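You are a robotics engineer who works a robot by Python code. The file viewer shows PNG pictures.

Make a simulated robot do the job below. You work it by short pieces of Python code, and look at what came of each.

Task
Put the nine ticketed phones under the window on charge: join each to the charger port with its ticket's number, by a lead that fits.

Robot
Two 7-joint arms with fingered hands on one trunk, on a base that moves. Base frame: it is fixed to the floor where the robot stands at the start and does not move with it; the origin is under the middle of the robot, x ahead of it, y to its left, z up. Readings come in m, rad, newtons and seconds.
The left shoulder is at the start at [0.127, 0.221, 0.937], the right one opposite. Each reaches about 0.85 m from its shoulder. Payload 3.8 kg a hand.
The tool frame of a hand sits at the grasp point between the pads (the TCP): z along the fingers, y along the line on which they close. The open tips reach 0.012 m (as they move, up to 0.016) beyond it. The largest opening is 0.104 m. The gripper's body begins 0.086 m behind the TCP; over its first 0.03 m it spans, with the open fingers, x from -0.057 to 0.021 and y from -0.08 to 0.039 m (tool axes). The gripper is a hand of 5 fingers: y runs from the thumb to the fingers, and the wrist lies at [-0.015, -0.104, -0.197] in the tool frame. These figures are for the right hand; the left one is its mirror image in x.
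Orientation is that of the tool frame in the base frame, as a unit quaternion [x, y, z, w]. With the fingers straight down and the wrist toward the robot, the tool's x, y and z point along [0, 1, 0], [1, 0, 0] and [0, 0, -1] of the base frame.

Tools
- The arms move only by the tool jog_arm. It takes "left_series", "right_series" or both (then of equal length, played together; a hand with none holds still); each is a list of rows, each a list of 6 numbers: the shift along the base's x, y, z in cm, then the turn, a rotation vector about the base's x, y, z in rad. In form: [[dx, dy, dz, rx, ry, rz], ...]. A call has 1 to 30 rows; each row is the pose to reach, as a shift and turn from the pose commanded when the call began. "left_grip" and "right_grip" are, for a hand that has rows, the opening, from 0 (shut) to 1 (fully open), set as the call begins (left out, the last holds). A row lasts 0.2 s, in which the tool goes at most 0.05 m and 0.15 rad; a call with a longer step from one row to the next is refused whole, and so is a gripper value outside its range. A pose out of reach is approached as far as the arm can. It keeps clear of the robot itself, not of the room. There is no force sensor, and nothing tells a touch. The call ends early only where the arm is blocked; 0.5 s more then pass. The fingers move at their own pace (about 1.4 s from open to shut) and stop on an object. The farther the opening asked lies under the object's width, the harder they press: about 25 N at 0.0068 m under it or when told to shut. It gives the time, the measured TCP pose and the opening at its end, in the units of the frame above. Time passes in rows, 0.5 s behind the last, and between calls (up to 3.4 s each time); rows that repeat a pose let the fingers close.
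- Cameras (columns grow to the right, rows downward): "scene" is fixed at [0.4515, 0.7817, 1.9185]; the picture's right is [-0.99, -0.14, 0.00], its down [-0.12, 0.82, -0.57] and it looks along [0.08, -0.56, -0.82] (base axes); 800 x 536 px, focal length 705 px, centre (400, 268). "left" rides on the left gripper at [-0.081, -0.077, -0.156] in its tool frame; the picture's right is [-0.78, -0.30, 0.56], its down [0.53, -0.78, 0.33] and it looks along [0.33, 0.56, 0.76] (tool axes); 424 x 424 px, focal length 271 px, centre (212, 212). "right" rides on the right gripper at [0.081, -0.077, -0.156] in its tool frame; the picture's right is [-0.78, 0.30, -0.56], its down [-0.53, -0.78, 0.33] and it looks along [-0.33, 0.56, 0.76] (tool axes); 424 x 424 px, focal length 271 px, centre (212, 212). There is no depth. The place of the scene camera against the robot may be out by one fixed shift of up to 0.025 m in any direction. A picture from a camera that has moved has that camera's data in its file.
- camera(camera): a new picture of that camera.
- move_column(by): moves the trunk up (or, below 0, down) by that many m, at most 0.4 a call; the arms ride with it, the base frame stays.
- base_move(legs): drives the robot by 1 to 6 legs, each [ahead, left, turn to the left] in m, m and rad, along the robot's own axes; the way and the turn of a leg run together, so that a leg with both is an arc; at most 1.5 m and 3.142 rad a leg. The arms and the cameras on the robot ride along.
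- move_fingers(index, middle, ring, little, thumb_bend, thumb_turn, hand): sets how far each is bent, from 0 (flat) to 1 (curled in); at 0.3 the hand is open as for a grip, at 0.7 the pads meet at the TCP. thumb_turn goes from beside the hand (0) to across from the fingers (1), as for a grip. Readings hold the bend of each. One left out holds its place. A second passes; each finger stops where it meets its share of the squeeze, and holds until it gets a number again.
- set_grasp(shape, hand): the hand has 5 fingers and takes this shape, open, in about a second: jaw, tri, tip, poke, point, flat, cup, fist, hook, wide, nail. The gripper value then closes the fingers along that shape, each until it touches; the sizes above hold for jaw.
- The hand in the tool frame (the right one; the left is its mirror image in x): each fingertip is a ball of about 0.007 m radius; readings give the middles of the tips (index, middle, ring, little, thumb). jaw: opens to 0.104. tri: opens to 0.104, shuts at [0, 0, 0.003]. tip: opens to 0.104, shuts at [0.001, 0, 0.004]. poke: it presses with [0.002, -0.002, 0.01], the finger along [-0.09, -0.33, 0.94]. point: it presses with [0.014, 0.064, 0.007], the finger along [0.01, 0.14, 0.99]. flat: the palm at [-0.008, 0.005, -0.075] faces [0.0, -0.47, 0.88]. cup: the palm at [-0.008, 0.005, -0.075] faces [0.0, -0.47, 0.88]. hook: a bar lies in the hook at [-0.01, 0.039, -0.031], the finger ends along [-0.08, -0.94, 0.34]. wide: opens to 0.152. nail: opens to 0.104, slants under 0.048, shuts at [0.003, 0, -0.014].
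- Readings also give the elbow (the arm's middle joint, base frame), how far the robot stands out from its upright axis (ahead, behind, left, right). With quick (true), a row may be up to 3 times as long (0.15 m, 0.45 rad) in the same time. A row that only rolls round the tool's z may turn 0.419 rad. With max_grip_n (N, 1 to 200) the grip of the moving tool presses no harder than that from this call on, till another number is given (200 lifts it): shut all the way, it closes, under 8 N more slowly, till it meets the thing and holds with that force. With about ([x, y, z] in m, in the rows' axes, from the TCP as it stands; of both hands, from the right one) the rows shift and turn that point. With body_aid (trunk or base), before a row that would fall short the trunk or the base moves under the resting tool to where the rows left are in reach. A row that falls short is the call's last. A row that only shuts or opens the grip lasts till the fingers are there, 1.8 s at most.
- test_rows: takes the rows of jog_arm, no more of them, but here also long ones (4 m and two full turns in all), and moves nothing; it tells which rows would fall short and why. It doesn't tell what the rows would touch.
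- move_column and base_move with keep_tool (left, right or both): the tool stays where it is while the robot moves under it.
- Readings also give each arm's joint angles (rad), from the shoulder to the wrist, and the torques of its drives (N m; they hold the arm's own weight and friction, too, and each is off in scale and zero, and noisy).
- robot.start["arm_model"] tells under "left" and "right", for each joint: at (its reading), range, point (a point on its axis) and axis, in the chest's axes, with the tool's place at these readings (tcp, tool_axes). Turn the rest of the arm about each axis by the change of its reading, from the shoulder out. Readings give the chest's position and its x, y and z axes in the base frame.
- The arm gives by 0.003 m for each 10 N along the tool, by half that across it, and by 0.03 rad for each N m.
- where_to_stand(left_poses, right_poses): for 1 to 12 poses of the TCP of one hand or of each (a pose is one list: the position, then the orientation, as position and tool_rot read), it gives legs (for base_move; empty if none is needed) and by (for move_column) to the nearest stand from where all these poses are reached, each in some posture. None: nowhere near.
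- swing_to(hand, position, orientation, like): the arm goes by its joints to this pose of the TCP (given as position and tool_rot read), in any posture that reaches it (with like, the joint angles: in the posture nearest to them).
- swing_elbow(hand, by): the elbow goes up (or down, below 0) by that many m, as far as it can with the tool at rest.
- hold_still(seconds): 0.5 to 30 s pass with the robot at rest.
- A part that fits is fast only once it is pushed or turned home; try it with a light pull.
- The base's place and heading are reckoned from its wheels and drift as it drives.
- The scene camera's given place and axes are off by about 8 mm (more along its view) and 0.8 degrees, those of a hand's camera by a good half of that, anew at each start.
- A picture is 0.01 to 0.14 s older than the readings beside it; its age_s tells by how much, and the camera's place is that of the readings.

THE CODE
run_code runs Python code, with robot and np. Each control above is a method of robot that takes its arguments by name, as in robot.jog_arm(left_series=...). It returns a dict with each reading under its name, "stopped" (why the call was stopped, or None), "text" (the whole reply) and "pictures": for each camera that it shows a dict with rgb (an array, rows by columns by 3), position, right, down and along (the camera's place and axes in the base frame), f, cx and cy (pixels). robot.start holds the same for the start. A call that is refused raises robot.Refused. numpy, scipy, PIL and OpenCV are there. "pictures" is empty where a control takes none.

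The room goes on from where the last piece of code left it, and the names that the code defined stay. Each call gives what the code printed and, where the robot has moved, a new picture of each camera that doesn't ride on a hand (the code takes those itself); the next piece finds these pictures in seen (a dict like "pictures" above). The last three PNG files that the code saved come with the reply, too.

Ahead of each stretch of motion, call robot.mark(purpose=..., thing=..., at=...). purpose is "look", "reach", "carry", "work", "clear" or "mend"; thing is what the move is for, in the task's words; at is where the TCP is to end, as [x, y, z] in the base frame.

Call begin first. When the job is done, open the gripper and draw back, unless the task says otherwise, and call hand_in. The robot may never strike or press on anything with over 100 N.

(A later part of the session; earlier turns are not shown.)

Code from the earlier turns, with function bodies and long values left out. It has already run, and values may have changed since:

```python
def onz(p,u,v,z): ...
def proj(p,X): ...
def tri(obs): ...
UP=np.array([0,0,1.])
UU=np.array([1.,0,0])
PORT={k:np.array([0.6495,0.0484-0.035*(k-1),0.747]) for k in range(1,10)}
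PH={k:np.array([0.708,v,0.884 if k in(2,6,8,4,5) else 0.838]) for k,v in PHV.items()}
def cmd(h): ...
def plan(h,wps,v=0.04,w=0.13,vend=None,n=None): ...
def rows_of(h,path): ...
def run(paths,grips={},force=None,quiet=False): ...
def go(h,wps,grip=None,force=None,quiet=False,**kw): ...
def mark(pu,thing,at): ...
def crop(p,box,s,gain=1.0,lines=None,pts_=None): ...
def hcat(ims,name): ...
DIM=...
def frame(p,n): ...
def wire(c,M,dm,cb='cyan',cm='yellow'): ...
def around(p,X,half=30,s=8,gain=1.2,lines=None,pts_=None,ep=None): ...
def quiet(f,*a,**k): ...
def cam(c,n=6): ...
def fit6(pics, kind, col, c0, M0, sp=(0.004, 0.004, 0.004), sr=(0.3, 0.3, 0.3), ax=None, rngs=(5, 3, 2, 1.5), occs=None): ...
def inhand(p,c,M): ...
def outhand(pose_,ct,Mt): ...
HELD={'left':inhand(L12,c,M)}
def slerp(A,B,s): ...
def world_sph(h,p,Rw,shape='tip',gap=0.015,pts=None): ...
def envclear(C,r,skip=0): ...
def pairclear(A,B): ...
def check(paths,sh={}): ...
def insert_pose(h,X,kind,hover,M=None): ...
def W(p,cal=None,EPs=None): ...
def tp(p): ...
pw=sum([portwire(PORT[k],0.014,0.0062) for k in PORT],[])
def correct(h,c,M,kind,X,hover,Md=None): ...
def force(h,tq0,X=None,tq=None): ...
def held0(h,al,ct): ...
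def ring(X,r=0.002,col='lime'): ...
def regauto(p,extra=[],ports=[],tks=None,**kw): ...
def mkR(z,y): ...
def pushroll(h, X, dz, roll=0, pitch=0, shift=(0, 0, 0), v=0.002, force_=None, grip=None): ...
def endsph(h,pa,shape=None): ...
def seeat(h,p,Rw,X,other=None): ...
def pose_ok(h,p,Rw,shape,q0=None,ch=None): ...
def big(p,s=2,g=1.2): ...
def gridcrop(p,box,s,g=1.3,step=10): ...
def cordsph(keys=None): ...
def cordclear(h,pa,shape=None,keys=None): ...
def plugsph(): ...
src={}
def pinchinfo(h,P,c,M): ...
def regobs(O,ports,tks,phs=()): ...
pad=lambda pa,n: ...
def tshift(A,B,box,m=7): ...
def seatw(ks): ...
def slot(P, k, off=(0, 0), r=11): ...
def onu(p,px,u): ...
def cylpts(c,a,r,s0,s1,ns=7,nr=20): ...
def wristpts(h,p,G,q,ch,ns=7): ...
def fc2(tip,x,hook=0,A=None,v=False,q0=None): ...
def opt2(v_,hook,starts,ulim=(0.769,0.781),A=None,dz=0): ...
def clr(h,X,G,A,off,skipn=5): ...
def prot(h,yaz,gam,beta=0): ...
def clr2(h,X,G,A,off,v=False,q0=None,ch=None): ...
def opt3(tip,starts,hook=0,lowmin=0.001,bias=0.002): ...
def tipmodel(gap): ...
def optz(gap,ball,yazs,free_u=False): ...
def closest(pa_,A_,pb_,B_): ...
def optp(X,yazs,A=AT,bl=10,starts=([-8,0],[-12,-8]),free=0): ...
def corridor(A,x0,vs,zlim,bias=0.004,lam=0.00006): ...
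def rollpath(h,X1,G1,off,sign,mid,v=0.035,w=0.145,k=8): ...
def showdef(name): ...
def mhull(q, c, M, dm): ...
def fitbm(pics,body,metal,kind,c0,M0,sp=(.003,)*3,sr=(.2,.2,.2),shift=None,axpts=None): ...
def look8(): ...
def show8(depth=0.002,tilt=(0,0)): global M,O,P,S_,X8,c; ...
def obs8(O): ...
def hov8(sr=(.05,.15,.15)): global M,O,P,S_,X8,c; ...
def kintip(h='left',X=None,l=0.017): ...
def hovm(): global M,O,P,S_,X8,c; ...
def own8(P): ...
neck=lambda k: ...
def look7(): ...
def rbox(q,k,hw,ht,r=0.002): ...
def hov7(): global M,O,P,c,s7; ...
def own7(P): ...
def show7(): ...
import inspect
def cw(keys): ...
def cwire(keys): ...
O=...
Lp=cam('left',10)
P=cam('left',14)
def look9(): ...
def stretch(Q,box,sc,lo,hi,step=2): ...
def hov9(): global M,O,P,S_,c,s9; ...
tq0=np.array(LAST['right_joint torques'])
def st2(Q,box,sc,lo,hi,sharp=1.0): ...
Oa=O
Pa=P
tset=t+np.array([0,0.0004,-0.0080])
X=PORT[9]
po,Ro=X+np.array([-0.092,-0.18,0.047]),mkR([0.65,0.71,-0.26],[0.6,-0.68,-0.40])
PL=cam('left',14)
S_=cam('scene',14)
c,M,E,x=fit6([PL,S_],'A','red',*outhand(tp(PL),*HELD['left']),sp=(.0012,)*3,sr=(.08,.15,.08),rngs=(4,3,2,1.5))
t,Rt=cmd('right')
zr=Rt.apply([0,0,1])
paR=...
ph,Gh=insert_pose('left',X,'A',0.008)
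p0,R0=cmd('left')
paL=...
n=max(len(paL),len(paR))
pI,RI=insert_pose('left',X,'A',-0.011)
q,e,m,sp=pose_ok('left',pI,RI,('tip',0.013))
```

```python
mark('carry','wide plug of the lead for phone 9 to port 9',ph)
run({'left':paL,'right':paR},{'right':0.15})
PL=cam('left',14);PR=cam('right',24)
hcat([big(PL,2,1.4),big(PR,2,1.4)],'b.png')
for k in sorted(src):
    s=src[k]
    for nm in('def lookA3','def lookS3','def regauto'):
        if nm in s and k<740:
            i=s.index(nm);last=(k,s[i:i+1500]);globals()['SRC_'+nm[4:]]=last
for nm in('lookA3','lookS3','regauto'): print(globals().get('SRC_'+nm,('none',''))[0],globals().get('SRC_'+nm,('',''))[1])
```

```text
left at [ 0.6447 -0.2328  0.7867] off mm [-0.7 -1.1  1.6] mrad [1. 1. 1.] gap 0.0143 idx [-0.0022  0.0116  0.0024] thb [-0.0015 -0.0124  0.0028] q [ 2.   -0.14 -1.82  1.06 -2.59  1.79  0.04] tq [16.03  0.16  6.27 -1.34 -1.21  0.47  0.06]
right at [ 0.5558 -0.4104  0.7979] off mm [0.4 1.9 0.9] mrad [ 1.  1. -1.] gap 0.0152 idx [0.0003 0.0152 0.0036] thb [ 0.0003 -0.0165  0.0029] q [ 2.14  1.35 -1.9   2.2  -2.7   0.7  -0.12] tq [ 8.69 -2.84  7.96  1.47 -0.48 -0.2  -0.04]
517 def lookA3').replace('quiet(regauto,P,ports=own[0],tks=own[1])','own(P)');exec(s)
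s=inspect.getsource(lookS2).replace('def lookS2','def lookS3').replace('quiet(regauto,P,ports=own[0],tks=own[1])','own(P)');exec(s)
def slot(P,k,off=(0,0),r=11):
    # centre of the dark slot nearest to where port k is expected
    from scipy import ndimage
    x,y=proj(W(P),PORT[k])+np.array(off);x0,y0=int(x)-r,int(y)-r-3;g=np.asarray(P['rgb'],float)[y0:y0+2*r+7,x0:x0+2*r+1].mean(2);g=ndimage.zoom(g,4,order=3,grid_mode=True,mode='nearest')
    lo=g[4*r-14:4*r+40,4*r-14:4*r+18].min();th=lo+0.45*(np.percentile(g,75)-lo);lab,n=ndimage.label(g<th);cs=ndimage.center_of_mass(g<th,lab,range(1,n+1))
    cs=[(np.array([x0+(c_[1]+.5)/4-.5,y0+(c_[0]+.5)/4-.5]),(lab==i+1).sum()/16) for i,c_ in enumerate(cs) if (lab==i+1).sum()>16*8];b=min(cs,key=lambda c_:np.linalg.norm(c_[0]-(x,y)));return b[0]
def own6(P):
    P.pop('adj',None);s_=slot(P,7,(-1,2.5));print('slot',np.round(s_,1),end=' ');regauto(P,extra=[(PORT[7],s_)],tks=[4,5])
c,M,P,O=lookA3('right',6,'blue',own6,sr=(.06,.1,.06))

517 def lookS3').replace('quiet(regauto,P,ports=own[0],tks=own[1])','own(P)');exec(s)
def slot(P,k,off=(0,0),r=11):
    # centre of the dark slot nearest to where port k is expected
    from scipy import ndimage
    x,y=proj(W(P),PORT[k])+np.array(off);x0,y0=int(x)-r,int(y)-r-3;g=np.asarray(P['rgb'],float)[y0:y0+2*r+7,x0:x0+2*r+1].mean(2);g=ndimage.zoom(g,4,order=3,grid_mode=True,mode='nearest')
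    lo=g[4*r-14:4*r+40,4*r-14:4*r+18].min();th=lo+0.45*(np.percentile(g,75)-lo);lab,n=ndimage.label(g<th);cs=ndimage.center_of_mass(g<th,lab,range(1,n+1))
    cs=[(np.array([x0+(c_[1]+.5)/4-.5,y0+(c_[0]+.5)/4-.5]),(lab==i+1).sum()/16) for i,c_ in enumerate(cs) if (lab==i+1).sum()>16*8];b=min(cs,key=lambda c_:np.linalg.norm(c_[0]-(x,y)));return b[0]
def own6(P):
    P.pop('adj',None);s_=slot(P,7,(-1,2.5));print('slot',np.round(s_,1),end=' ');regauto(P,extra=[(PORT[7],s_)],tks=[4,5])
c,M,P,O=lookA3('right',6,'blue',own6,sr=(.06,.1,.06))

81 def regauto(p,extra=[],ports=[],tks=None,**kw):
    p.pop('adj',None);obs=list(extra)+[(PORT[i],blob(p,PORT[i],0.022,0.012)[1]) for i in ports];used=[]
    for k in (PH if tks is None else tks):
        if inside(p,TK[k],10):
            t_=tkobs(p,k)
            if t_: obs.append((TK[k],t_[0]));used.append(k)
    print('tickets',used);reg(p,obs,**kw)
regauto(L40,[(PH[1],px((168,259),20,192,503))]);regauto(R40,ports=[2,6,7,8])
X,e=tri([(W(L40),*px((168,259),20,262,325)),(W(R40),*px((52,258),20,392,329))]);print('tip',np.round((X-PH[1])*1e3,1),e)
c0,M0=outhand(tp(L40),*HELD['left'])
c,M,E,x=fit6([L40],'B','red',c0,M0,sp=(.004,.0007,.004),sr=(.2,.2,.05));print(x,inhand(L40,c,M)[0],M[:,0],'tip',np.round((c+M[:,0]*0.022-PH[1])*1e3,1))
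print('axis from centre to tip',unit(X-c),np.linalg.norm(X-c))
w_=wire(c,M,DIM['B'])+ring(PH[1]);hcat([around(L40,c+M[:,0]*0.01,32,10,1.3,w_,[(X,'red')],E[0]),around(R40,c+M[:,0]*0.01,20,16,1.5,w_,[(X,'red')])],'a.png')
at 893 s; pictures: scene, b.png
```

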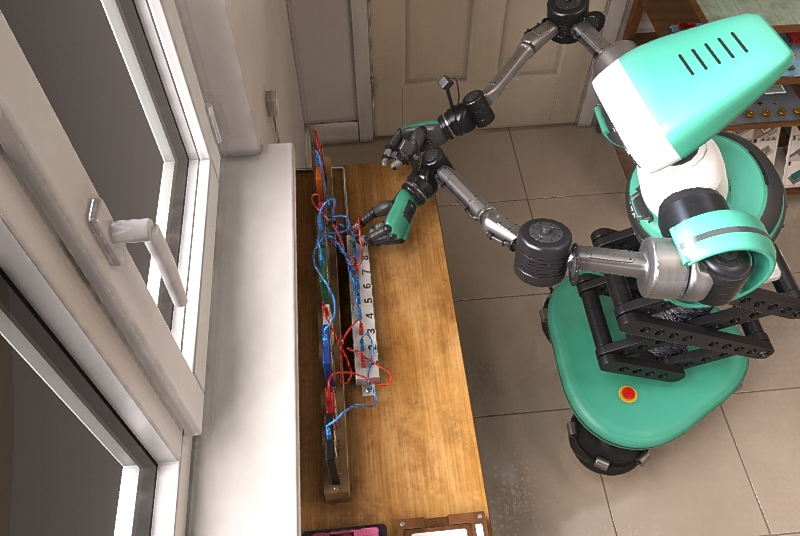

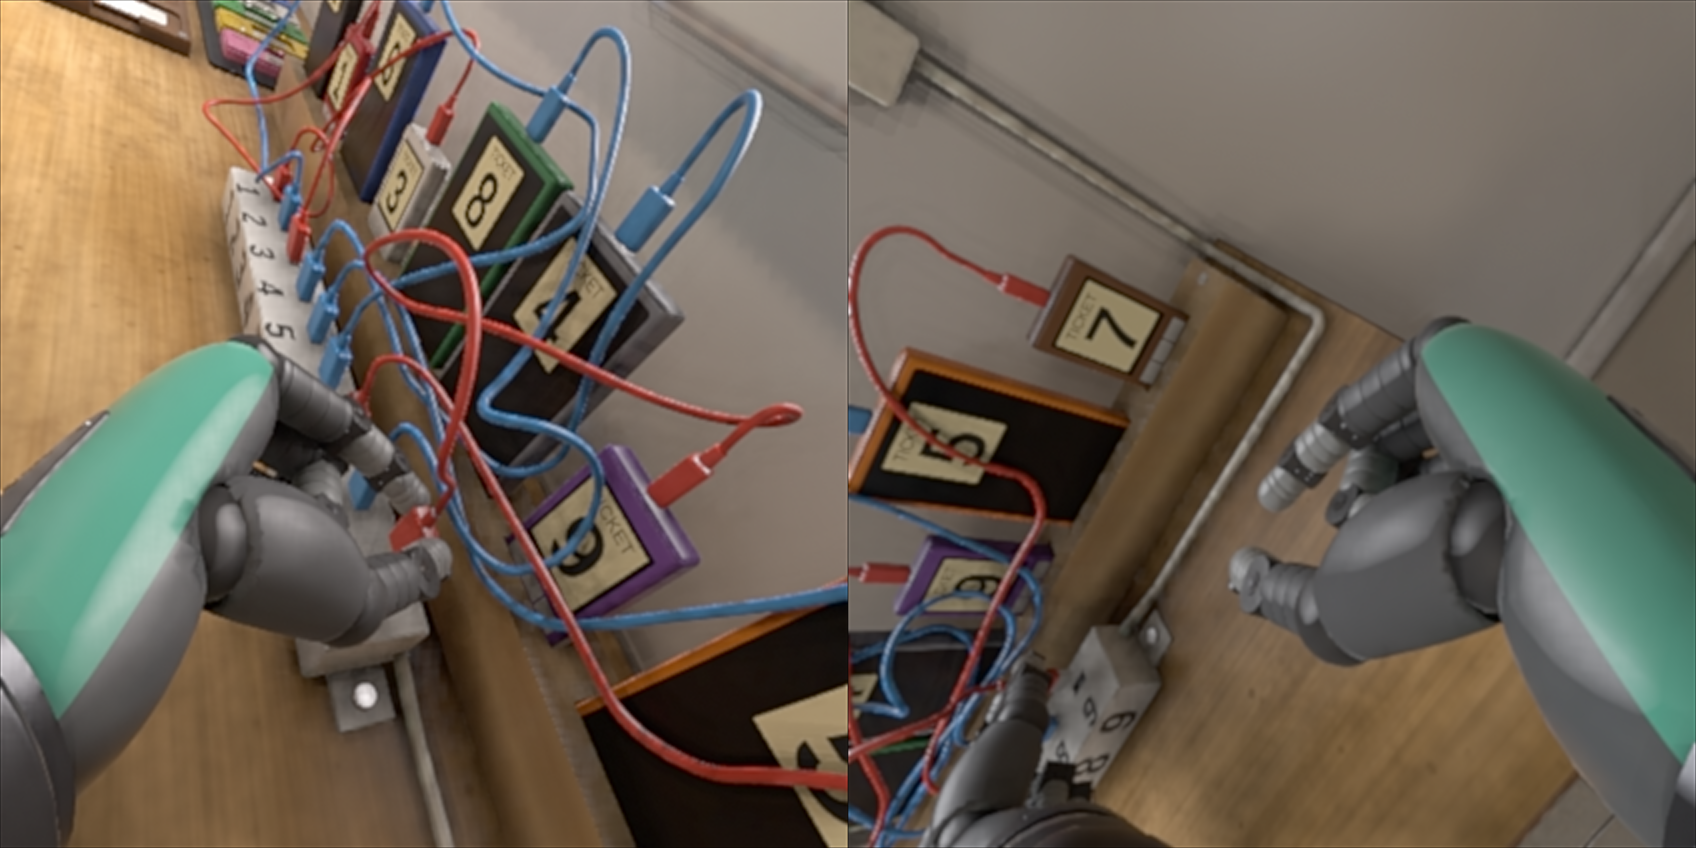

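```python
regobs(PR,[9],[7,5])
OREF={k:PR[k] for k in PR}
regauto(PL,tks=[8,3,4,9,6]);ADJ=PL['adj']
c0,M0=outhand(tp(PL),*HELD['left']);print('kin',np.round(1e3*(c0+M0[:,0]*0.02025-PORT[9]),1))
ex=wire(c0,M0,DIM['A'])+pw
hcat([gridcrop(PR,(85,305,170,365),8,1.9,5),crop(PR,(85,305,170,365),8,1.9,ex+seatw([8]))],'a.png')
hcat([gridcrop(PL,(135,150,240,375),4,1.7,10),crop(PL,(135,150,240,375),4,1.7,ex+seatw([5,6,7,8]))],'b.png')
```

```text
tickets [7, 5]
reg right [-0.6  0.3  0.4  0.5 -0.2 -1.2] res px [ 0.8 -0.4 -0.1  0.4 -0.3  0. ]
tickets [8, 4]
reg left [-0.9 -0.5  0.2  0.3 -0.5 -0.1] res px [ 0.1  0.1 -0.2 -0.1]
kin [ 0.1 -1.   8.9]
at 893 s; pictures: a.png, b.png
```

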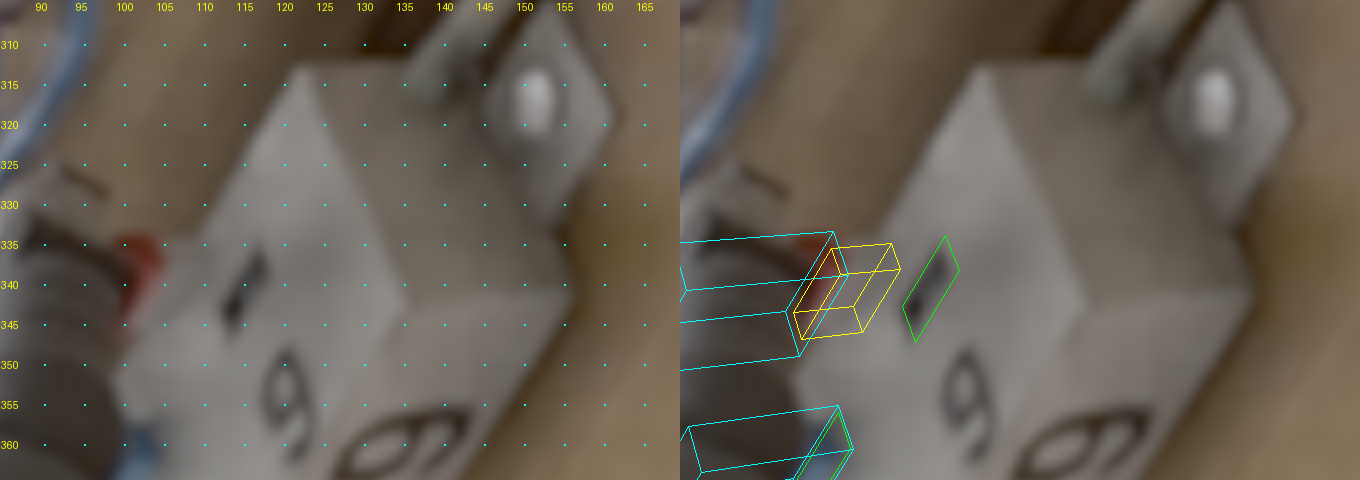

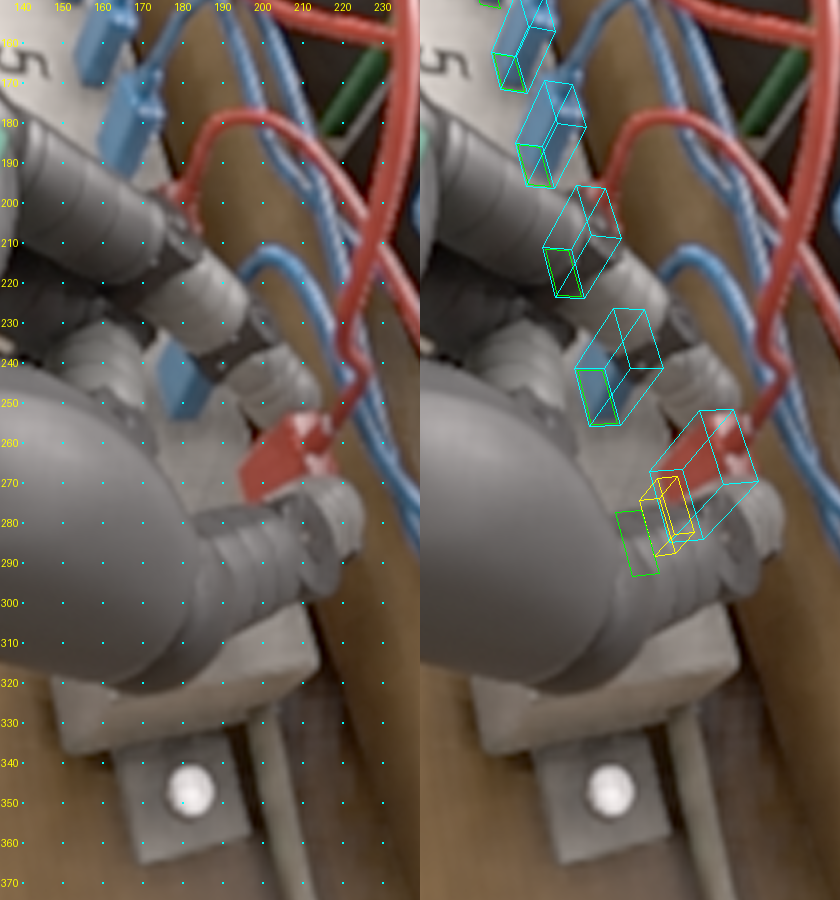

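```python
Lk={k:Lp[k] for k in Lp}
regauto(Lk,extra=[(PORT[9],slot(Lk,9,r=9))],tks=[9,4])
hcat([gridcrop(Lk,(135,108,225,175),10,1.7,5),crop(Lk,(135,108,225,175),10,1.7,pw+seatw([8]))],'a.png')
hcat([gridcrop(PL,(140,305,220,372),11,1.8,5),gridcrop(PR,(105,298,170,350),13,2.0,5)],'b.png')
```

```text
tickets [9]
reg left [ 0.4  0.4  0.1 -0.3  0.6 -0.4] res px [ 0.8 -0.  -0.3  0.1]
at 893 s; pictures: a.png, b.png
```

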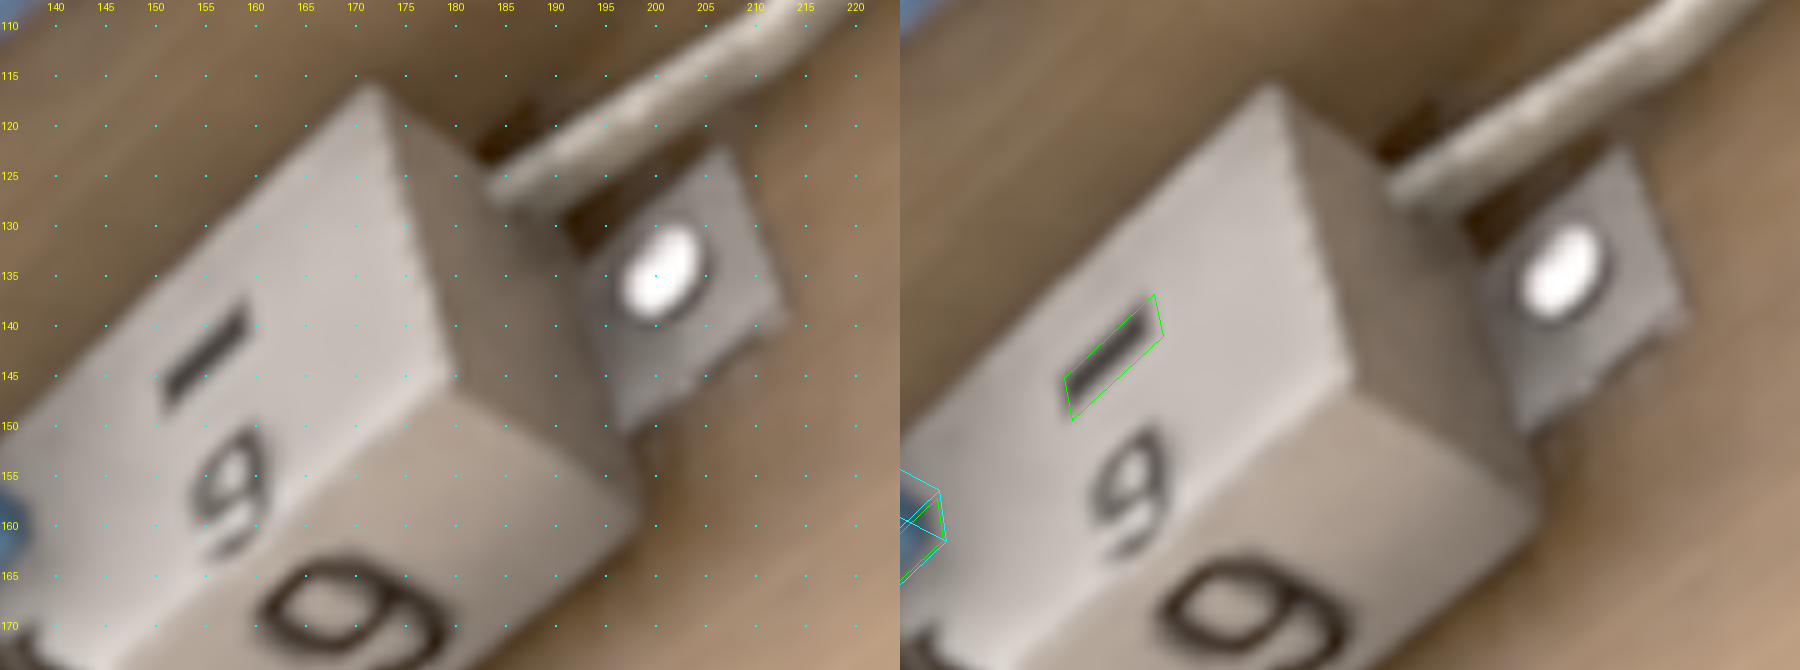

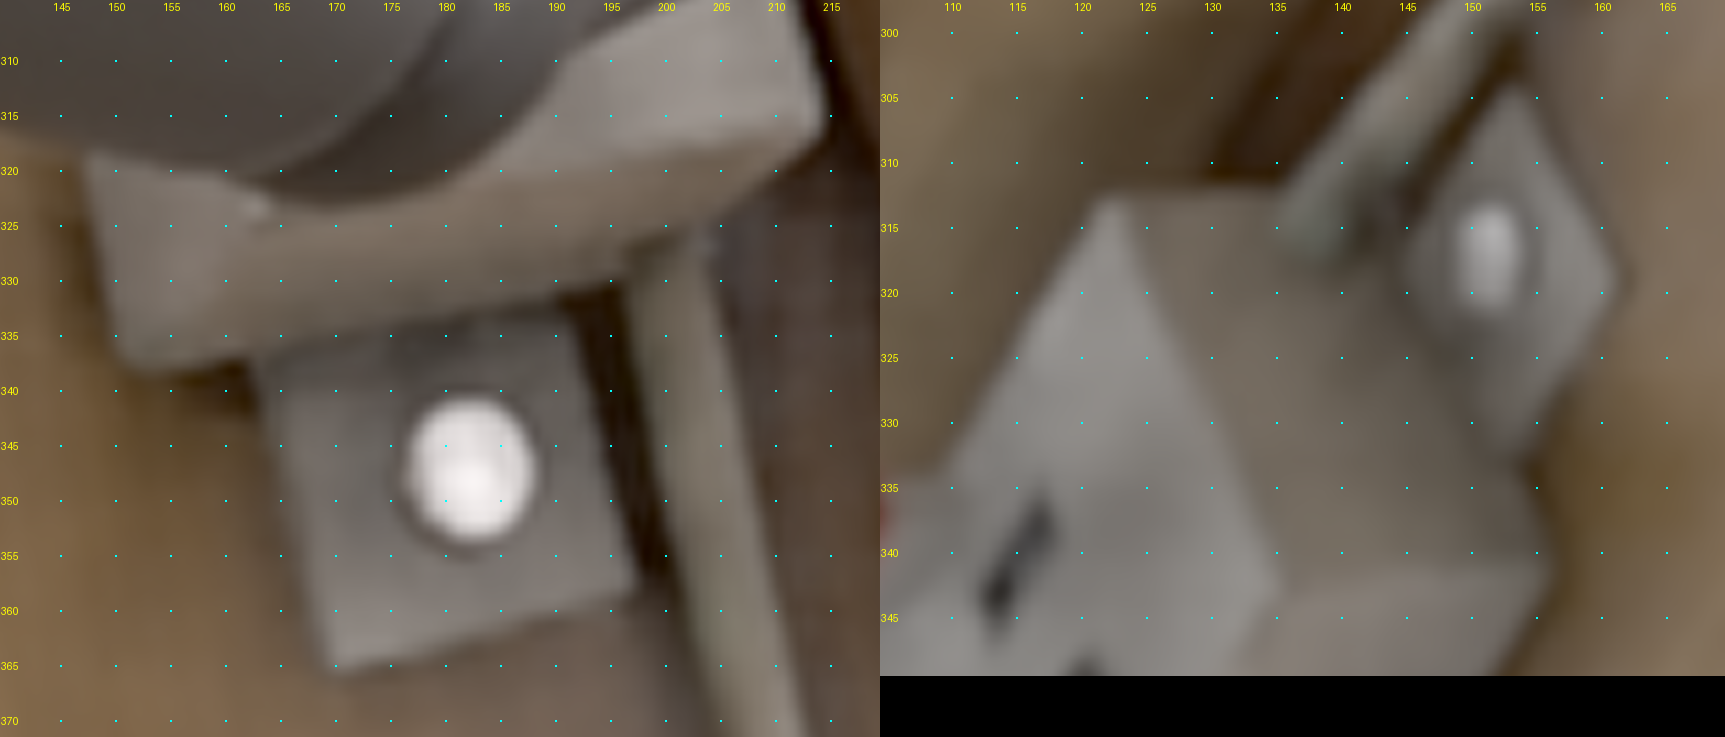

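```python
for Q,s_ in((Lk,(155.1,143.1)),(PR,(115.1,340.8))):
    d=np.array(s_)-proj(W(Q),PORT[9]);print(d);Q['cx']+=d[0];Q['cy']+=d[1]
OREF={k:PR[k] for k in PR}
SCR,r1=tri([(W(Lk),200.5,134.6),(W(PR),151.3,317.2)]);CRN=onz(W(Lk),171.7,116.3,0.7497);print(SCR,r1,onz(W(Lk),200.5,134.6,0.7255),CRN,onz(W(PR),122.2,313,0.7497))
print('PL pred',proj(W(PL),SCR),proj(W(PL),CRN),'seen',(182.3,347.1),(213.3,316))
SCR3,r3=tri([(W(Lk),200.5,134.6),(W(PR),151.3,317.2),(W(PL),182.3,347.1)]);print(SCR3,r3)
```

```text
[-0.7441 -0.0813]
[-0.699   0.2857]
[ 0.6438 -0.2709  0.7232] [array([0.2, 0.1]), array([-0.2, -0. ])] [ 0.6413 -0.2719  0.7255] [ 0.6618 -0.2602  0.7497] [ 0.6622 -0.2601  0.7497]
PL pred [183.6974 346.0892] [213.8683 316.5453] seen (182.3, 347.1) (213.3, 316)
[ 0.6424 -0.2717  0.7243] [array([0.4, 0. ]), array([-0.1,  0.4]), array([ 0.5, -0. ])]
at 893 s; pictures: none, as the robot has not moved
```

```python
def screwpx(P):
    x,y=proj(W(P),SCR3);x0,y0=int(x)-11,int(y)-11;g=np.asarray(P['rgb'],float)[y0:y0+23,x0:x0+23].mean(2);th=(np.percentile(g,30)+np.percentile(g,90))/2
    w=np.clip((g-th)/(0.3*(g.max()-th))+0.5,0,1);yy,xx=np.mgrid[:23,:23];return np.array([x0+(w*xx).sum()/w.sum(),y0+(w*yy).sum()/w.sum()])
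def own9(P):
    P.pop('adj',None);s_=screwpx(P);quiet(regauto,P,extra=[(SCR3,s_),(SCR3,s_)],tks=[8,4,3]);print('screw',np.round(s_,1),np.round(proj(W(P),SCR3)-s_,1),'corner',np.round(proj(W(P),CRN),1))
def show9():
    hcat([gridcrop(P,(180,240,235,330),8,1.7,5),crop(P,(180,240,235,330),8,1.7,wire(c,M,DIM['A'])+pw+ring(CRN,0.001)),gridcrop(O,(92,324,124,356),20,2.0,4)],'b.png');print('obs shift',tshift(OREF,O,(125,285,175,335))[0])
c,M,P,O=lookA3('left',9,'red',own9,sp=(.0012,)*3,sr=(.05,.08,.05));show9()
```

```text
screw [182.5 347.3] [ 0. -0.] corner [213.6 316.7]
in hand [ 0.0047 -0.0006  0.0058] alpha 25.9 axis [-0.0015  0.0343 -0.9994] n [-0.9999 -0.0129  0.0011] tip mm [ 1.5 -0.3  8.9] [17, 35]
obs shift [0. 0.]
at 893 s; pictures: a.png, b.png
```

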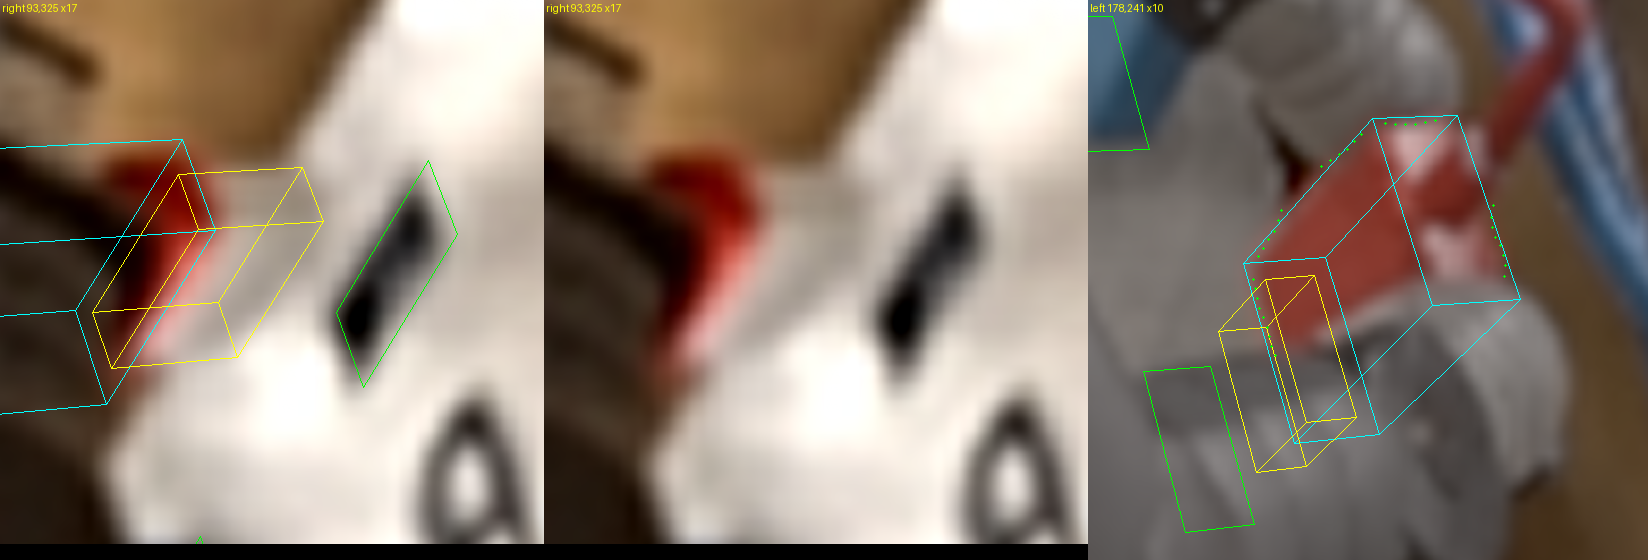

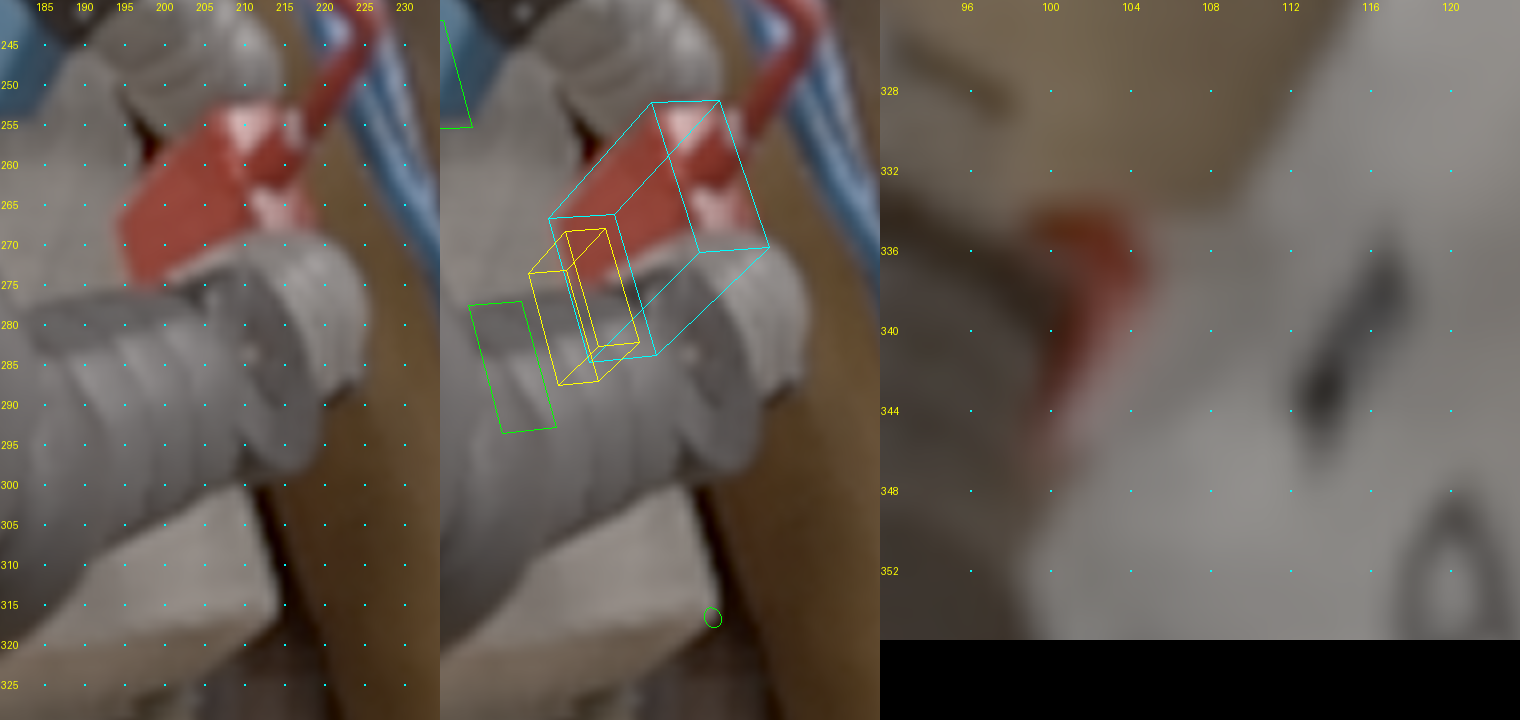

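```python
HELD['left']=inhand(P,c,M)
pt,Rt=correct('left',c,M,'A',PORT[9],0.0016)
mark('work','wide plug into port 9',pt-UP*0.009)
run({'left':plan('left',[(pt,Rt)],v=0.003)})
c,M,P,O=lookA3('left',9,'red',own9,sp=(.0008,)*3,sr=(.04,.06,.04));show9()
```

```text
left at [ 0.6438 -0.2327  0.7799] off mm [-0.1 -2.3  2.1] mrad [-0. -5.  2.] gap 0.0143 idx [-0.0022  0.0116  0.0024] thb [-0.0015 -0.0124  0.0028] q [ 1.98 -0.11 -1.79  1.11 -2.63  1.79  0.06] tq [15.61  0.58  6.34 -0.89 -1.02  0.3  -0.05]
screw [187.2 342.7] [0. 0.] corner [218.9 312.7]
in hand [ 0.005  -0.0003  0.0058] alpha 23.0 axis [-0.0478 -0.0001 -0.9989] n [-0.9987 -0.0157  0.0478] tip mm [-1.7 -0.4  2.4] [17, 40]
obs shift [ 0.    -0.125]
at 894 s; pictures: scene, a.png, b.png
```

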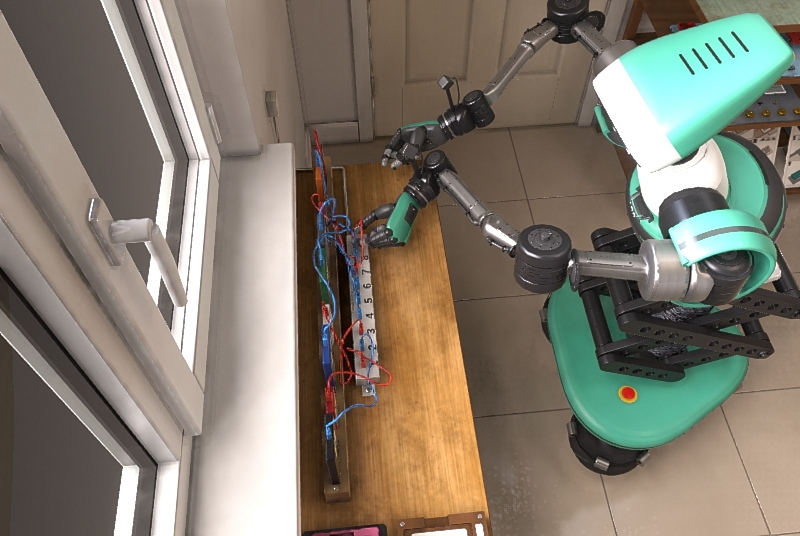

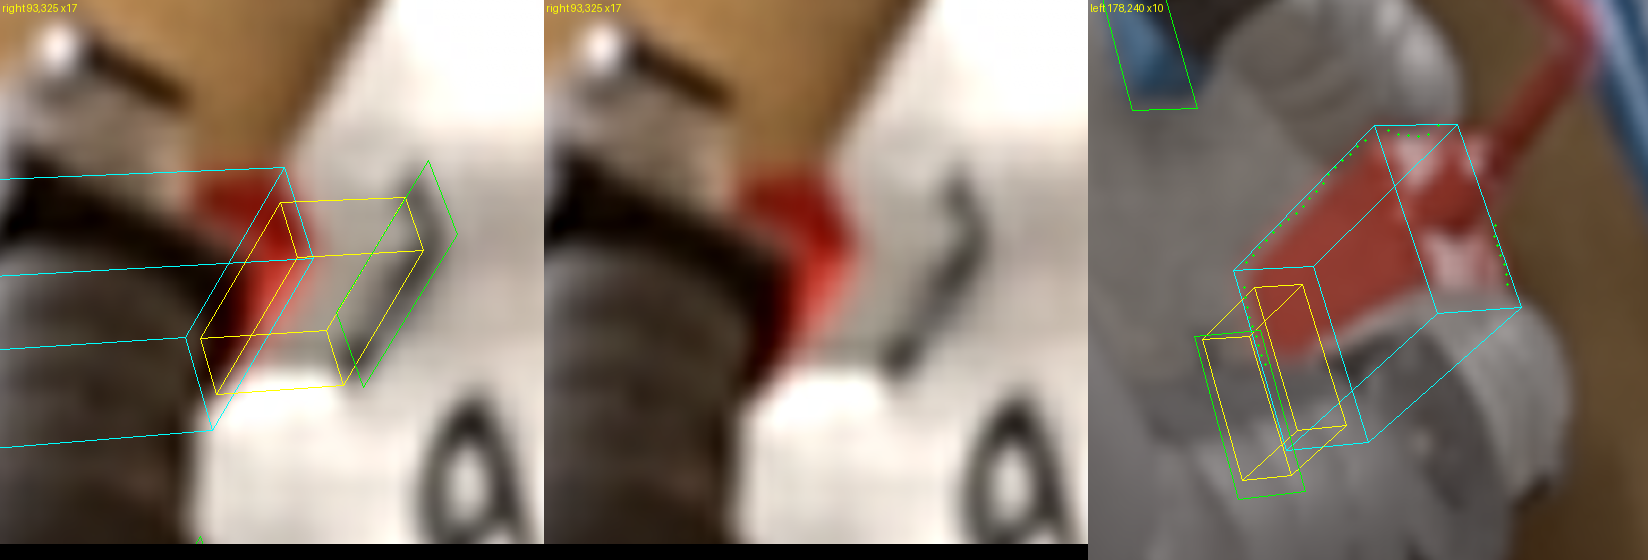

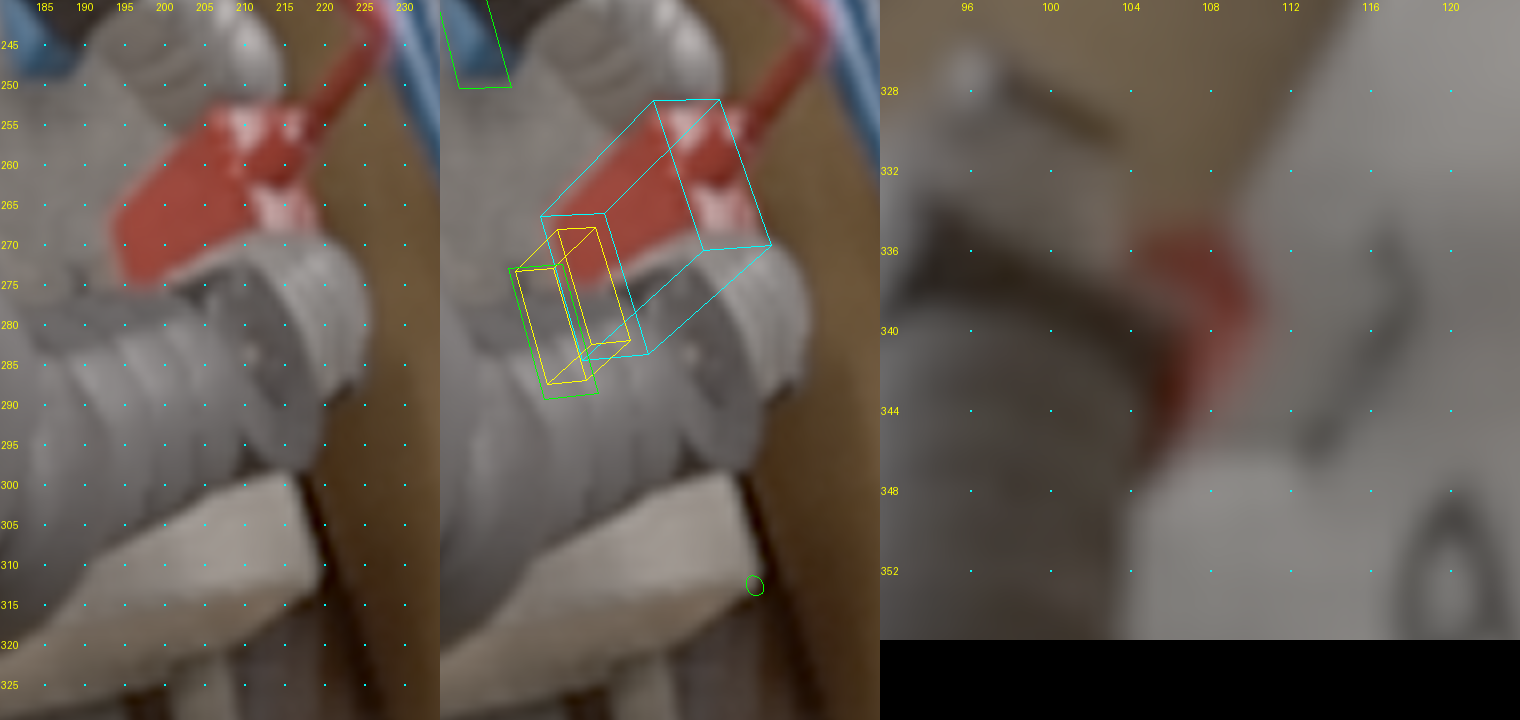

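```python
O3=cam('right',60)
for kk in('position','right','down','along','pose','ep','adj','cx','cy'):
    if kk in OREF: O3[kk]=OREF[kk]
print(O3['rgb'][332:350,112].mean(1).round(), O3['rgb'][332:350,114].mean(1).round())
hcat([st2(OREF,(100,328,124,352),30,10,110,0.6),st2(O3,(100,328,124,352),30,30,100,0.6)],'a.png')
for nm,Q in(('O',O3),('P',P)): print(nm,np.round(proj(W(Q),PORT[9]),2),[np.round(proj(W(Q),PORT[9]+e*0.001)-proj(W(Q),PORT[9]),2) for e in np.eye(3)])
hcat([st2(PL,(186,246,226,282),20,20,200,0.5),st2(P,(186,246,226,282),20,20,200,0.5)],'b.png')
```

```text
[57. 56. 55. 53. 50. 49. 46. 44. 44. 45. 45. 45. 44. 40. 45. 62. 71. 71.] [60. 58. 58. 57. 52. 49. 48. 47. 44. 41. 39. 37. 34. 29. 36. 50. 59. 64.]
O [115.1 340.8] [array([-0.27, -0.7 ]), array([-0.39,  0.64]), array([-0.79,  0.08])]
P [193.77 280.83] [array([ 1.08, -0.1 ]), array([-0.32, -1.15]), array([ 0.53, -0.54])]
at 894 s; pictures: a.png, b.png
```

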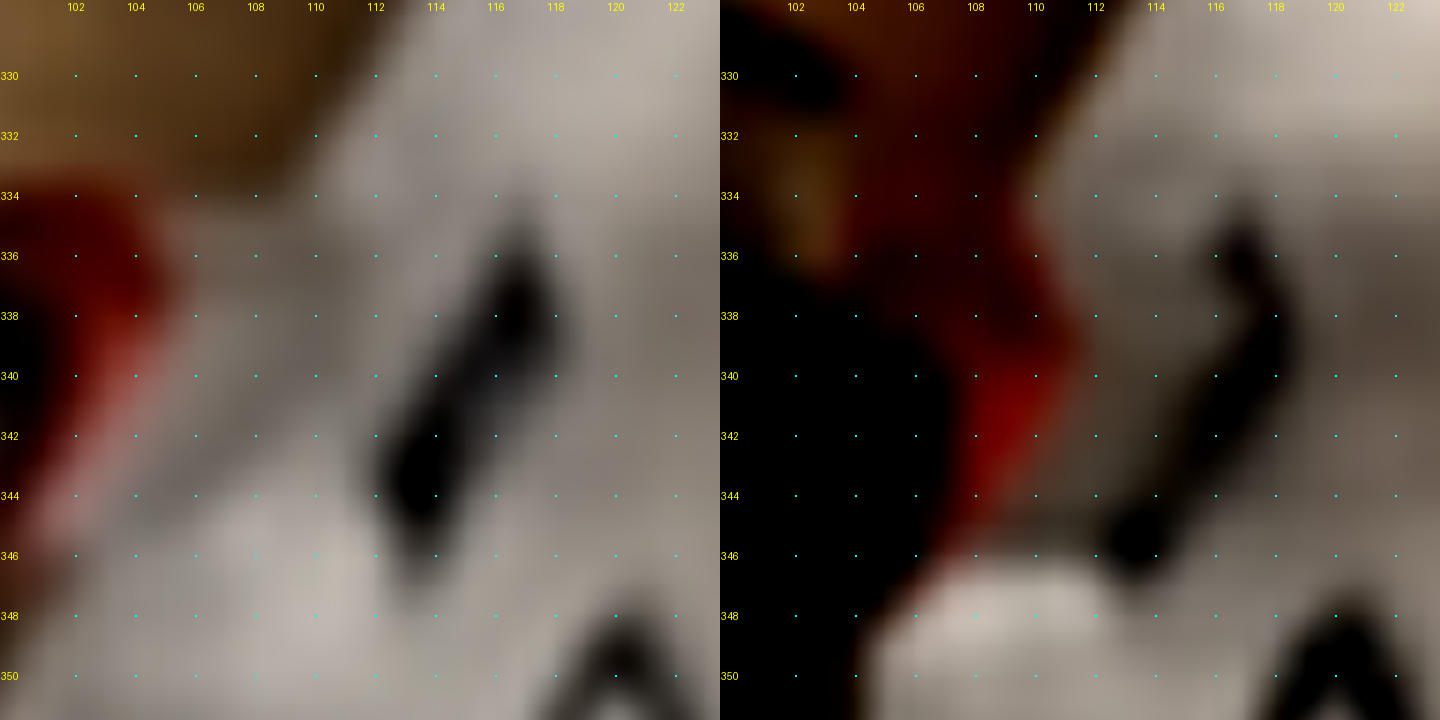

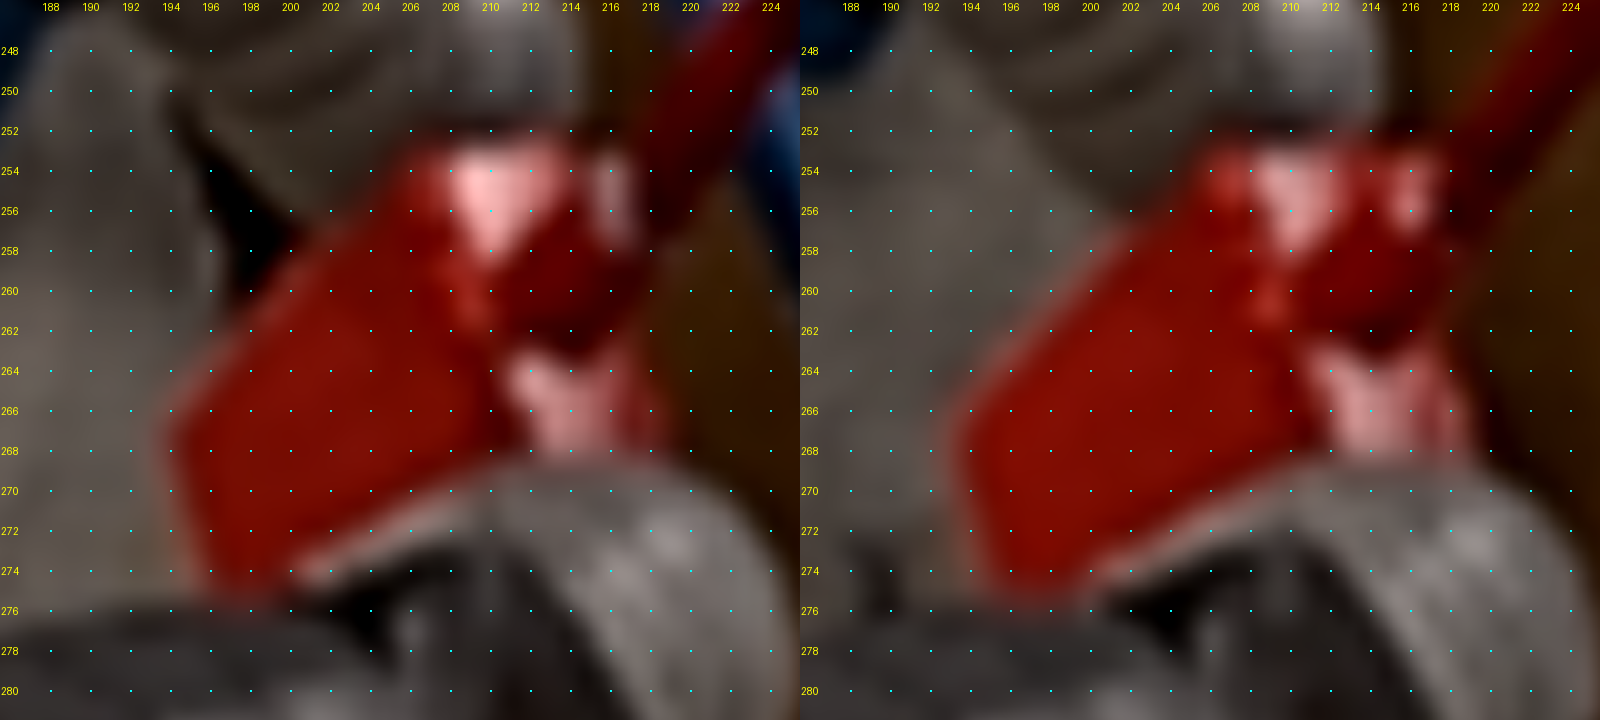

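```python
M=frame([-0.04,0,-1],M[:,2]);tip=PORT[9]+np.array([-0.0009,-0.0011,0.0027]);c=tip-M[:,0]*0.02025;HELD['left']=inhand(P,c,M)
Md=frame([-0.012,0,-1],-UU)
pt,Rt=correct('left',c,M,'A',PORT[9],0.0010,Md)
for dz in(0,0.010,0.013):
    q,e,m,sp=pose_ok('left',pt-UP*dz,Rt,('tip',0.012));print('m%.2f'%m,envclear(*sp))
run({'left':plan('left',[(pt,Rt)],v=0.0015,w=0.02)})
def show9():
    O3=cam('right',40);hcat([st2(O3,(100,328,124,352),26,30,100,0.6),st2(P,(182,246,226,290),14,20,170,0.5),crop(P,(182,246,226,290),14,1.7,wire(c,M,DIM['A'])+pw)],'b.png');print('obs shift',tshift(OREF,O3,(125,285,175,335))[0])
c,M,P,O=lookA3('left',9,'red',own9,sp=(.0006,)*3,sr=(.03,.04,.03));show9()
c0,M0=outhand(tp(P),*HELD['left']);print('kin',np.round(1e3*(c0+M0[:,0]*0.02025-PORT[9]),1))
```

```text
m0.25 (0.0044, 7, 'charger')
m0.25 (-0.0003, 7, 'charger')
m0.25 (-0.0003, 7, 'charger')
left at [ 0.6429 -0.2288  0.7764] off mm [-1.2  0.5  0.4] mrad [1. 2. 6.] gap 0.0143 idx [-0.0022  0.0116  0.0024] thb [-0.003  -0.0136  0.0027] q [ 1.97 -0.09 -1.8   1.14 -2.65  1.78  0.09] tq [14.63  0.23  5.87 -0.92 -0.62  0.22 -0.13]
screw [187.5 345. ] [0.1 0.1] corner [219.9 314.4]
in hand [ 0.0048 -0.0006  0.0058] alpha 22.8 axis [-0.026  -0.0264 -0.9993] n [-0.9996 -0.0098  0.0263] tip mm [-0.4  0.8  0.1] [16, 37]
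obs shift [-0.125  0.   ]
kin [0.4 1.  0.2]
at 895 s; pictures: scene, a.png, b.png
```

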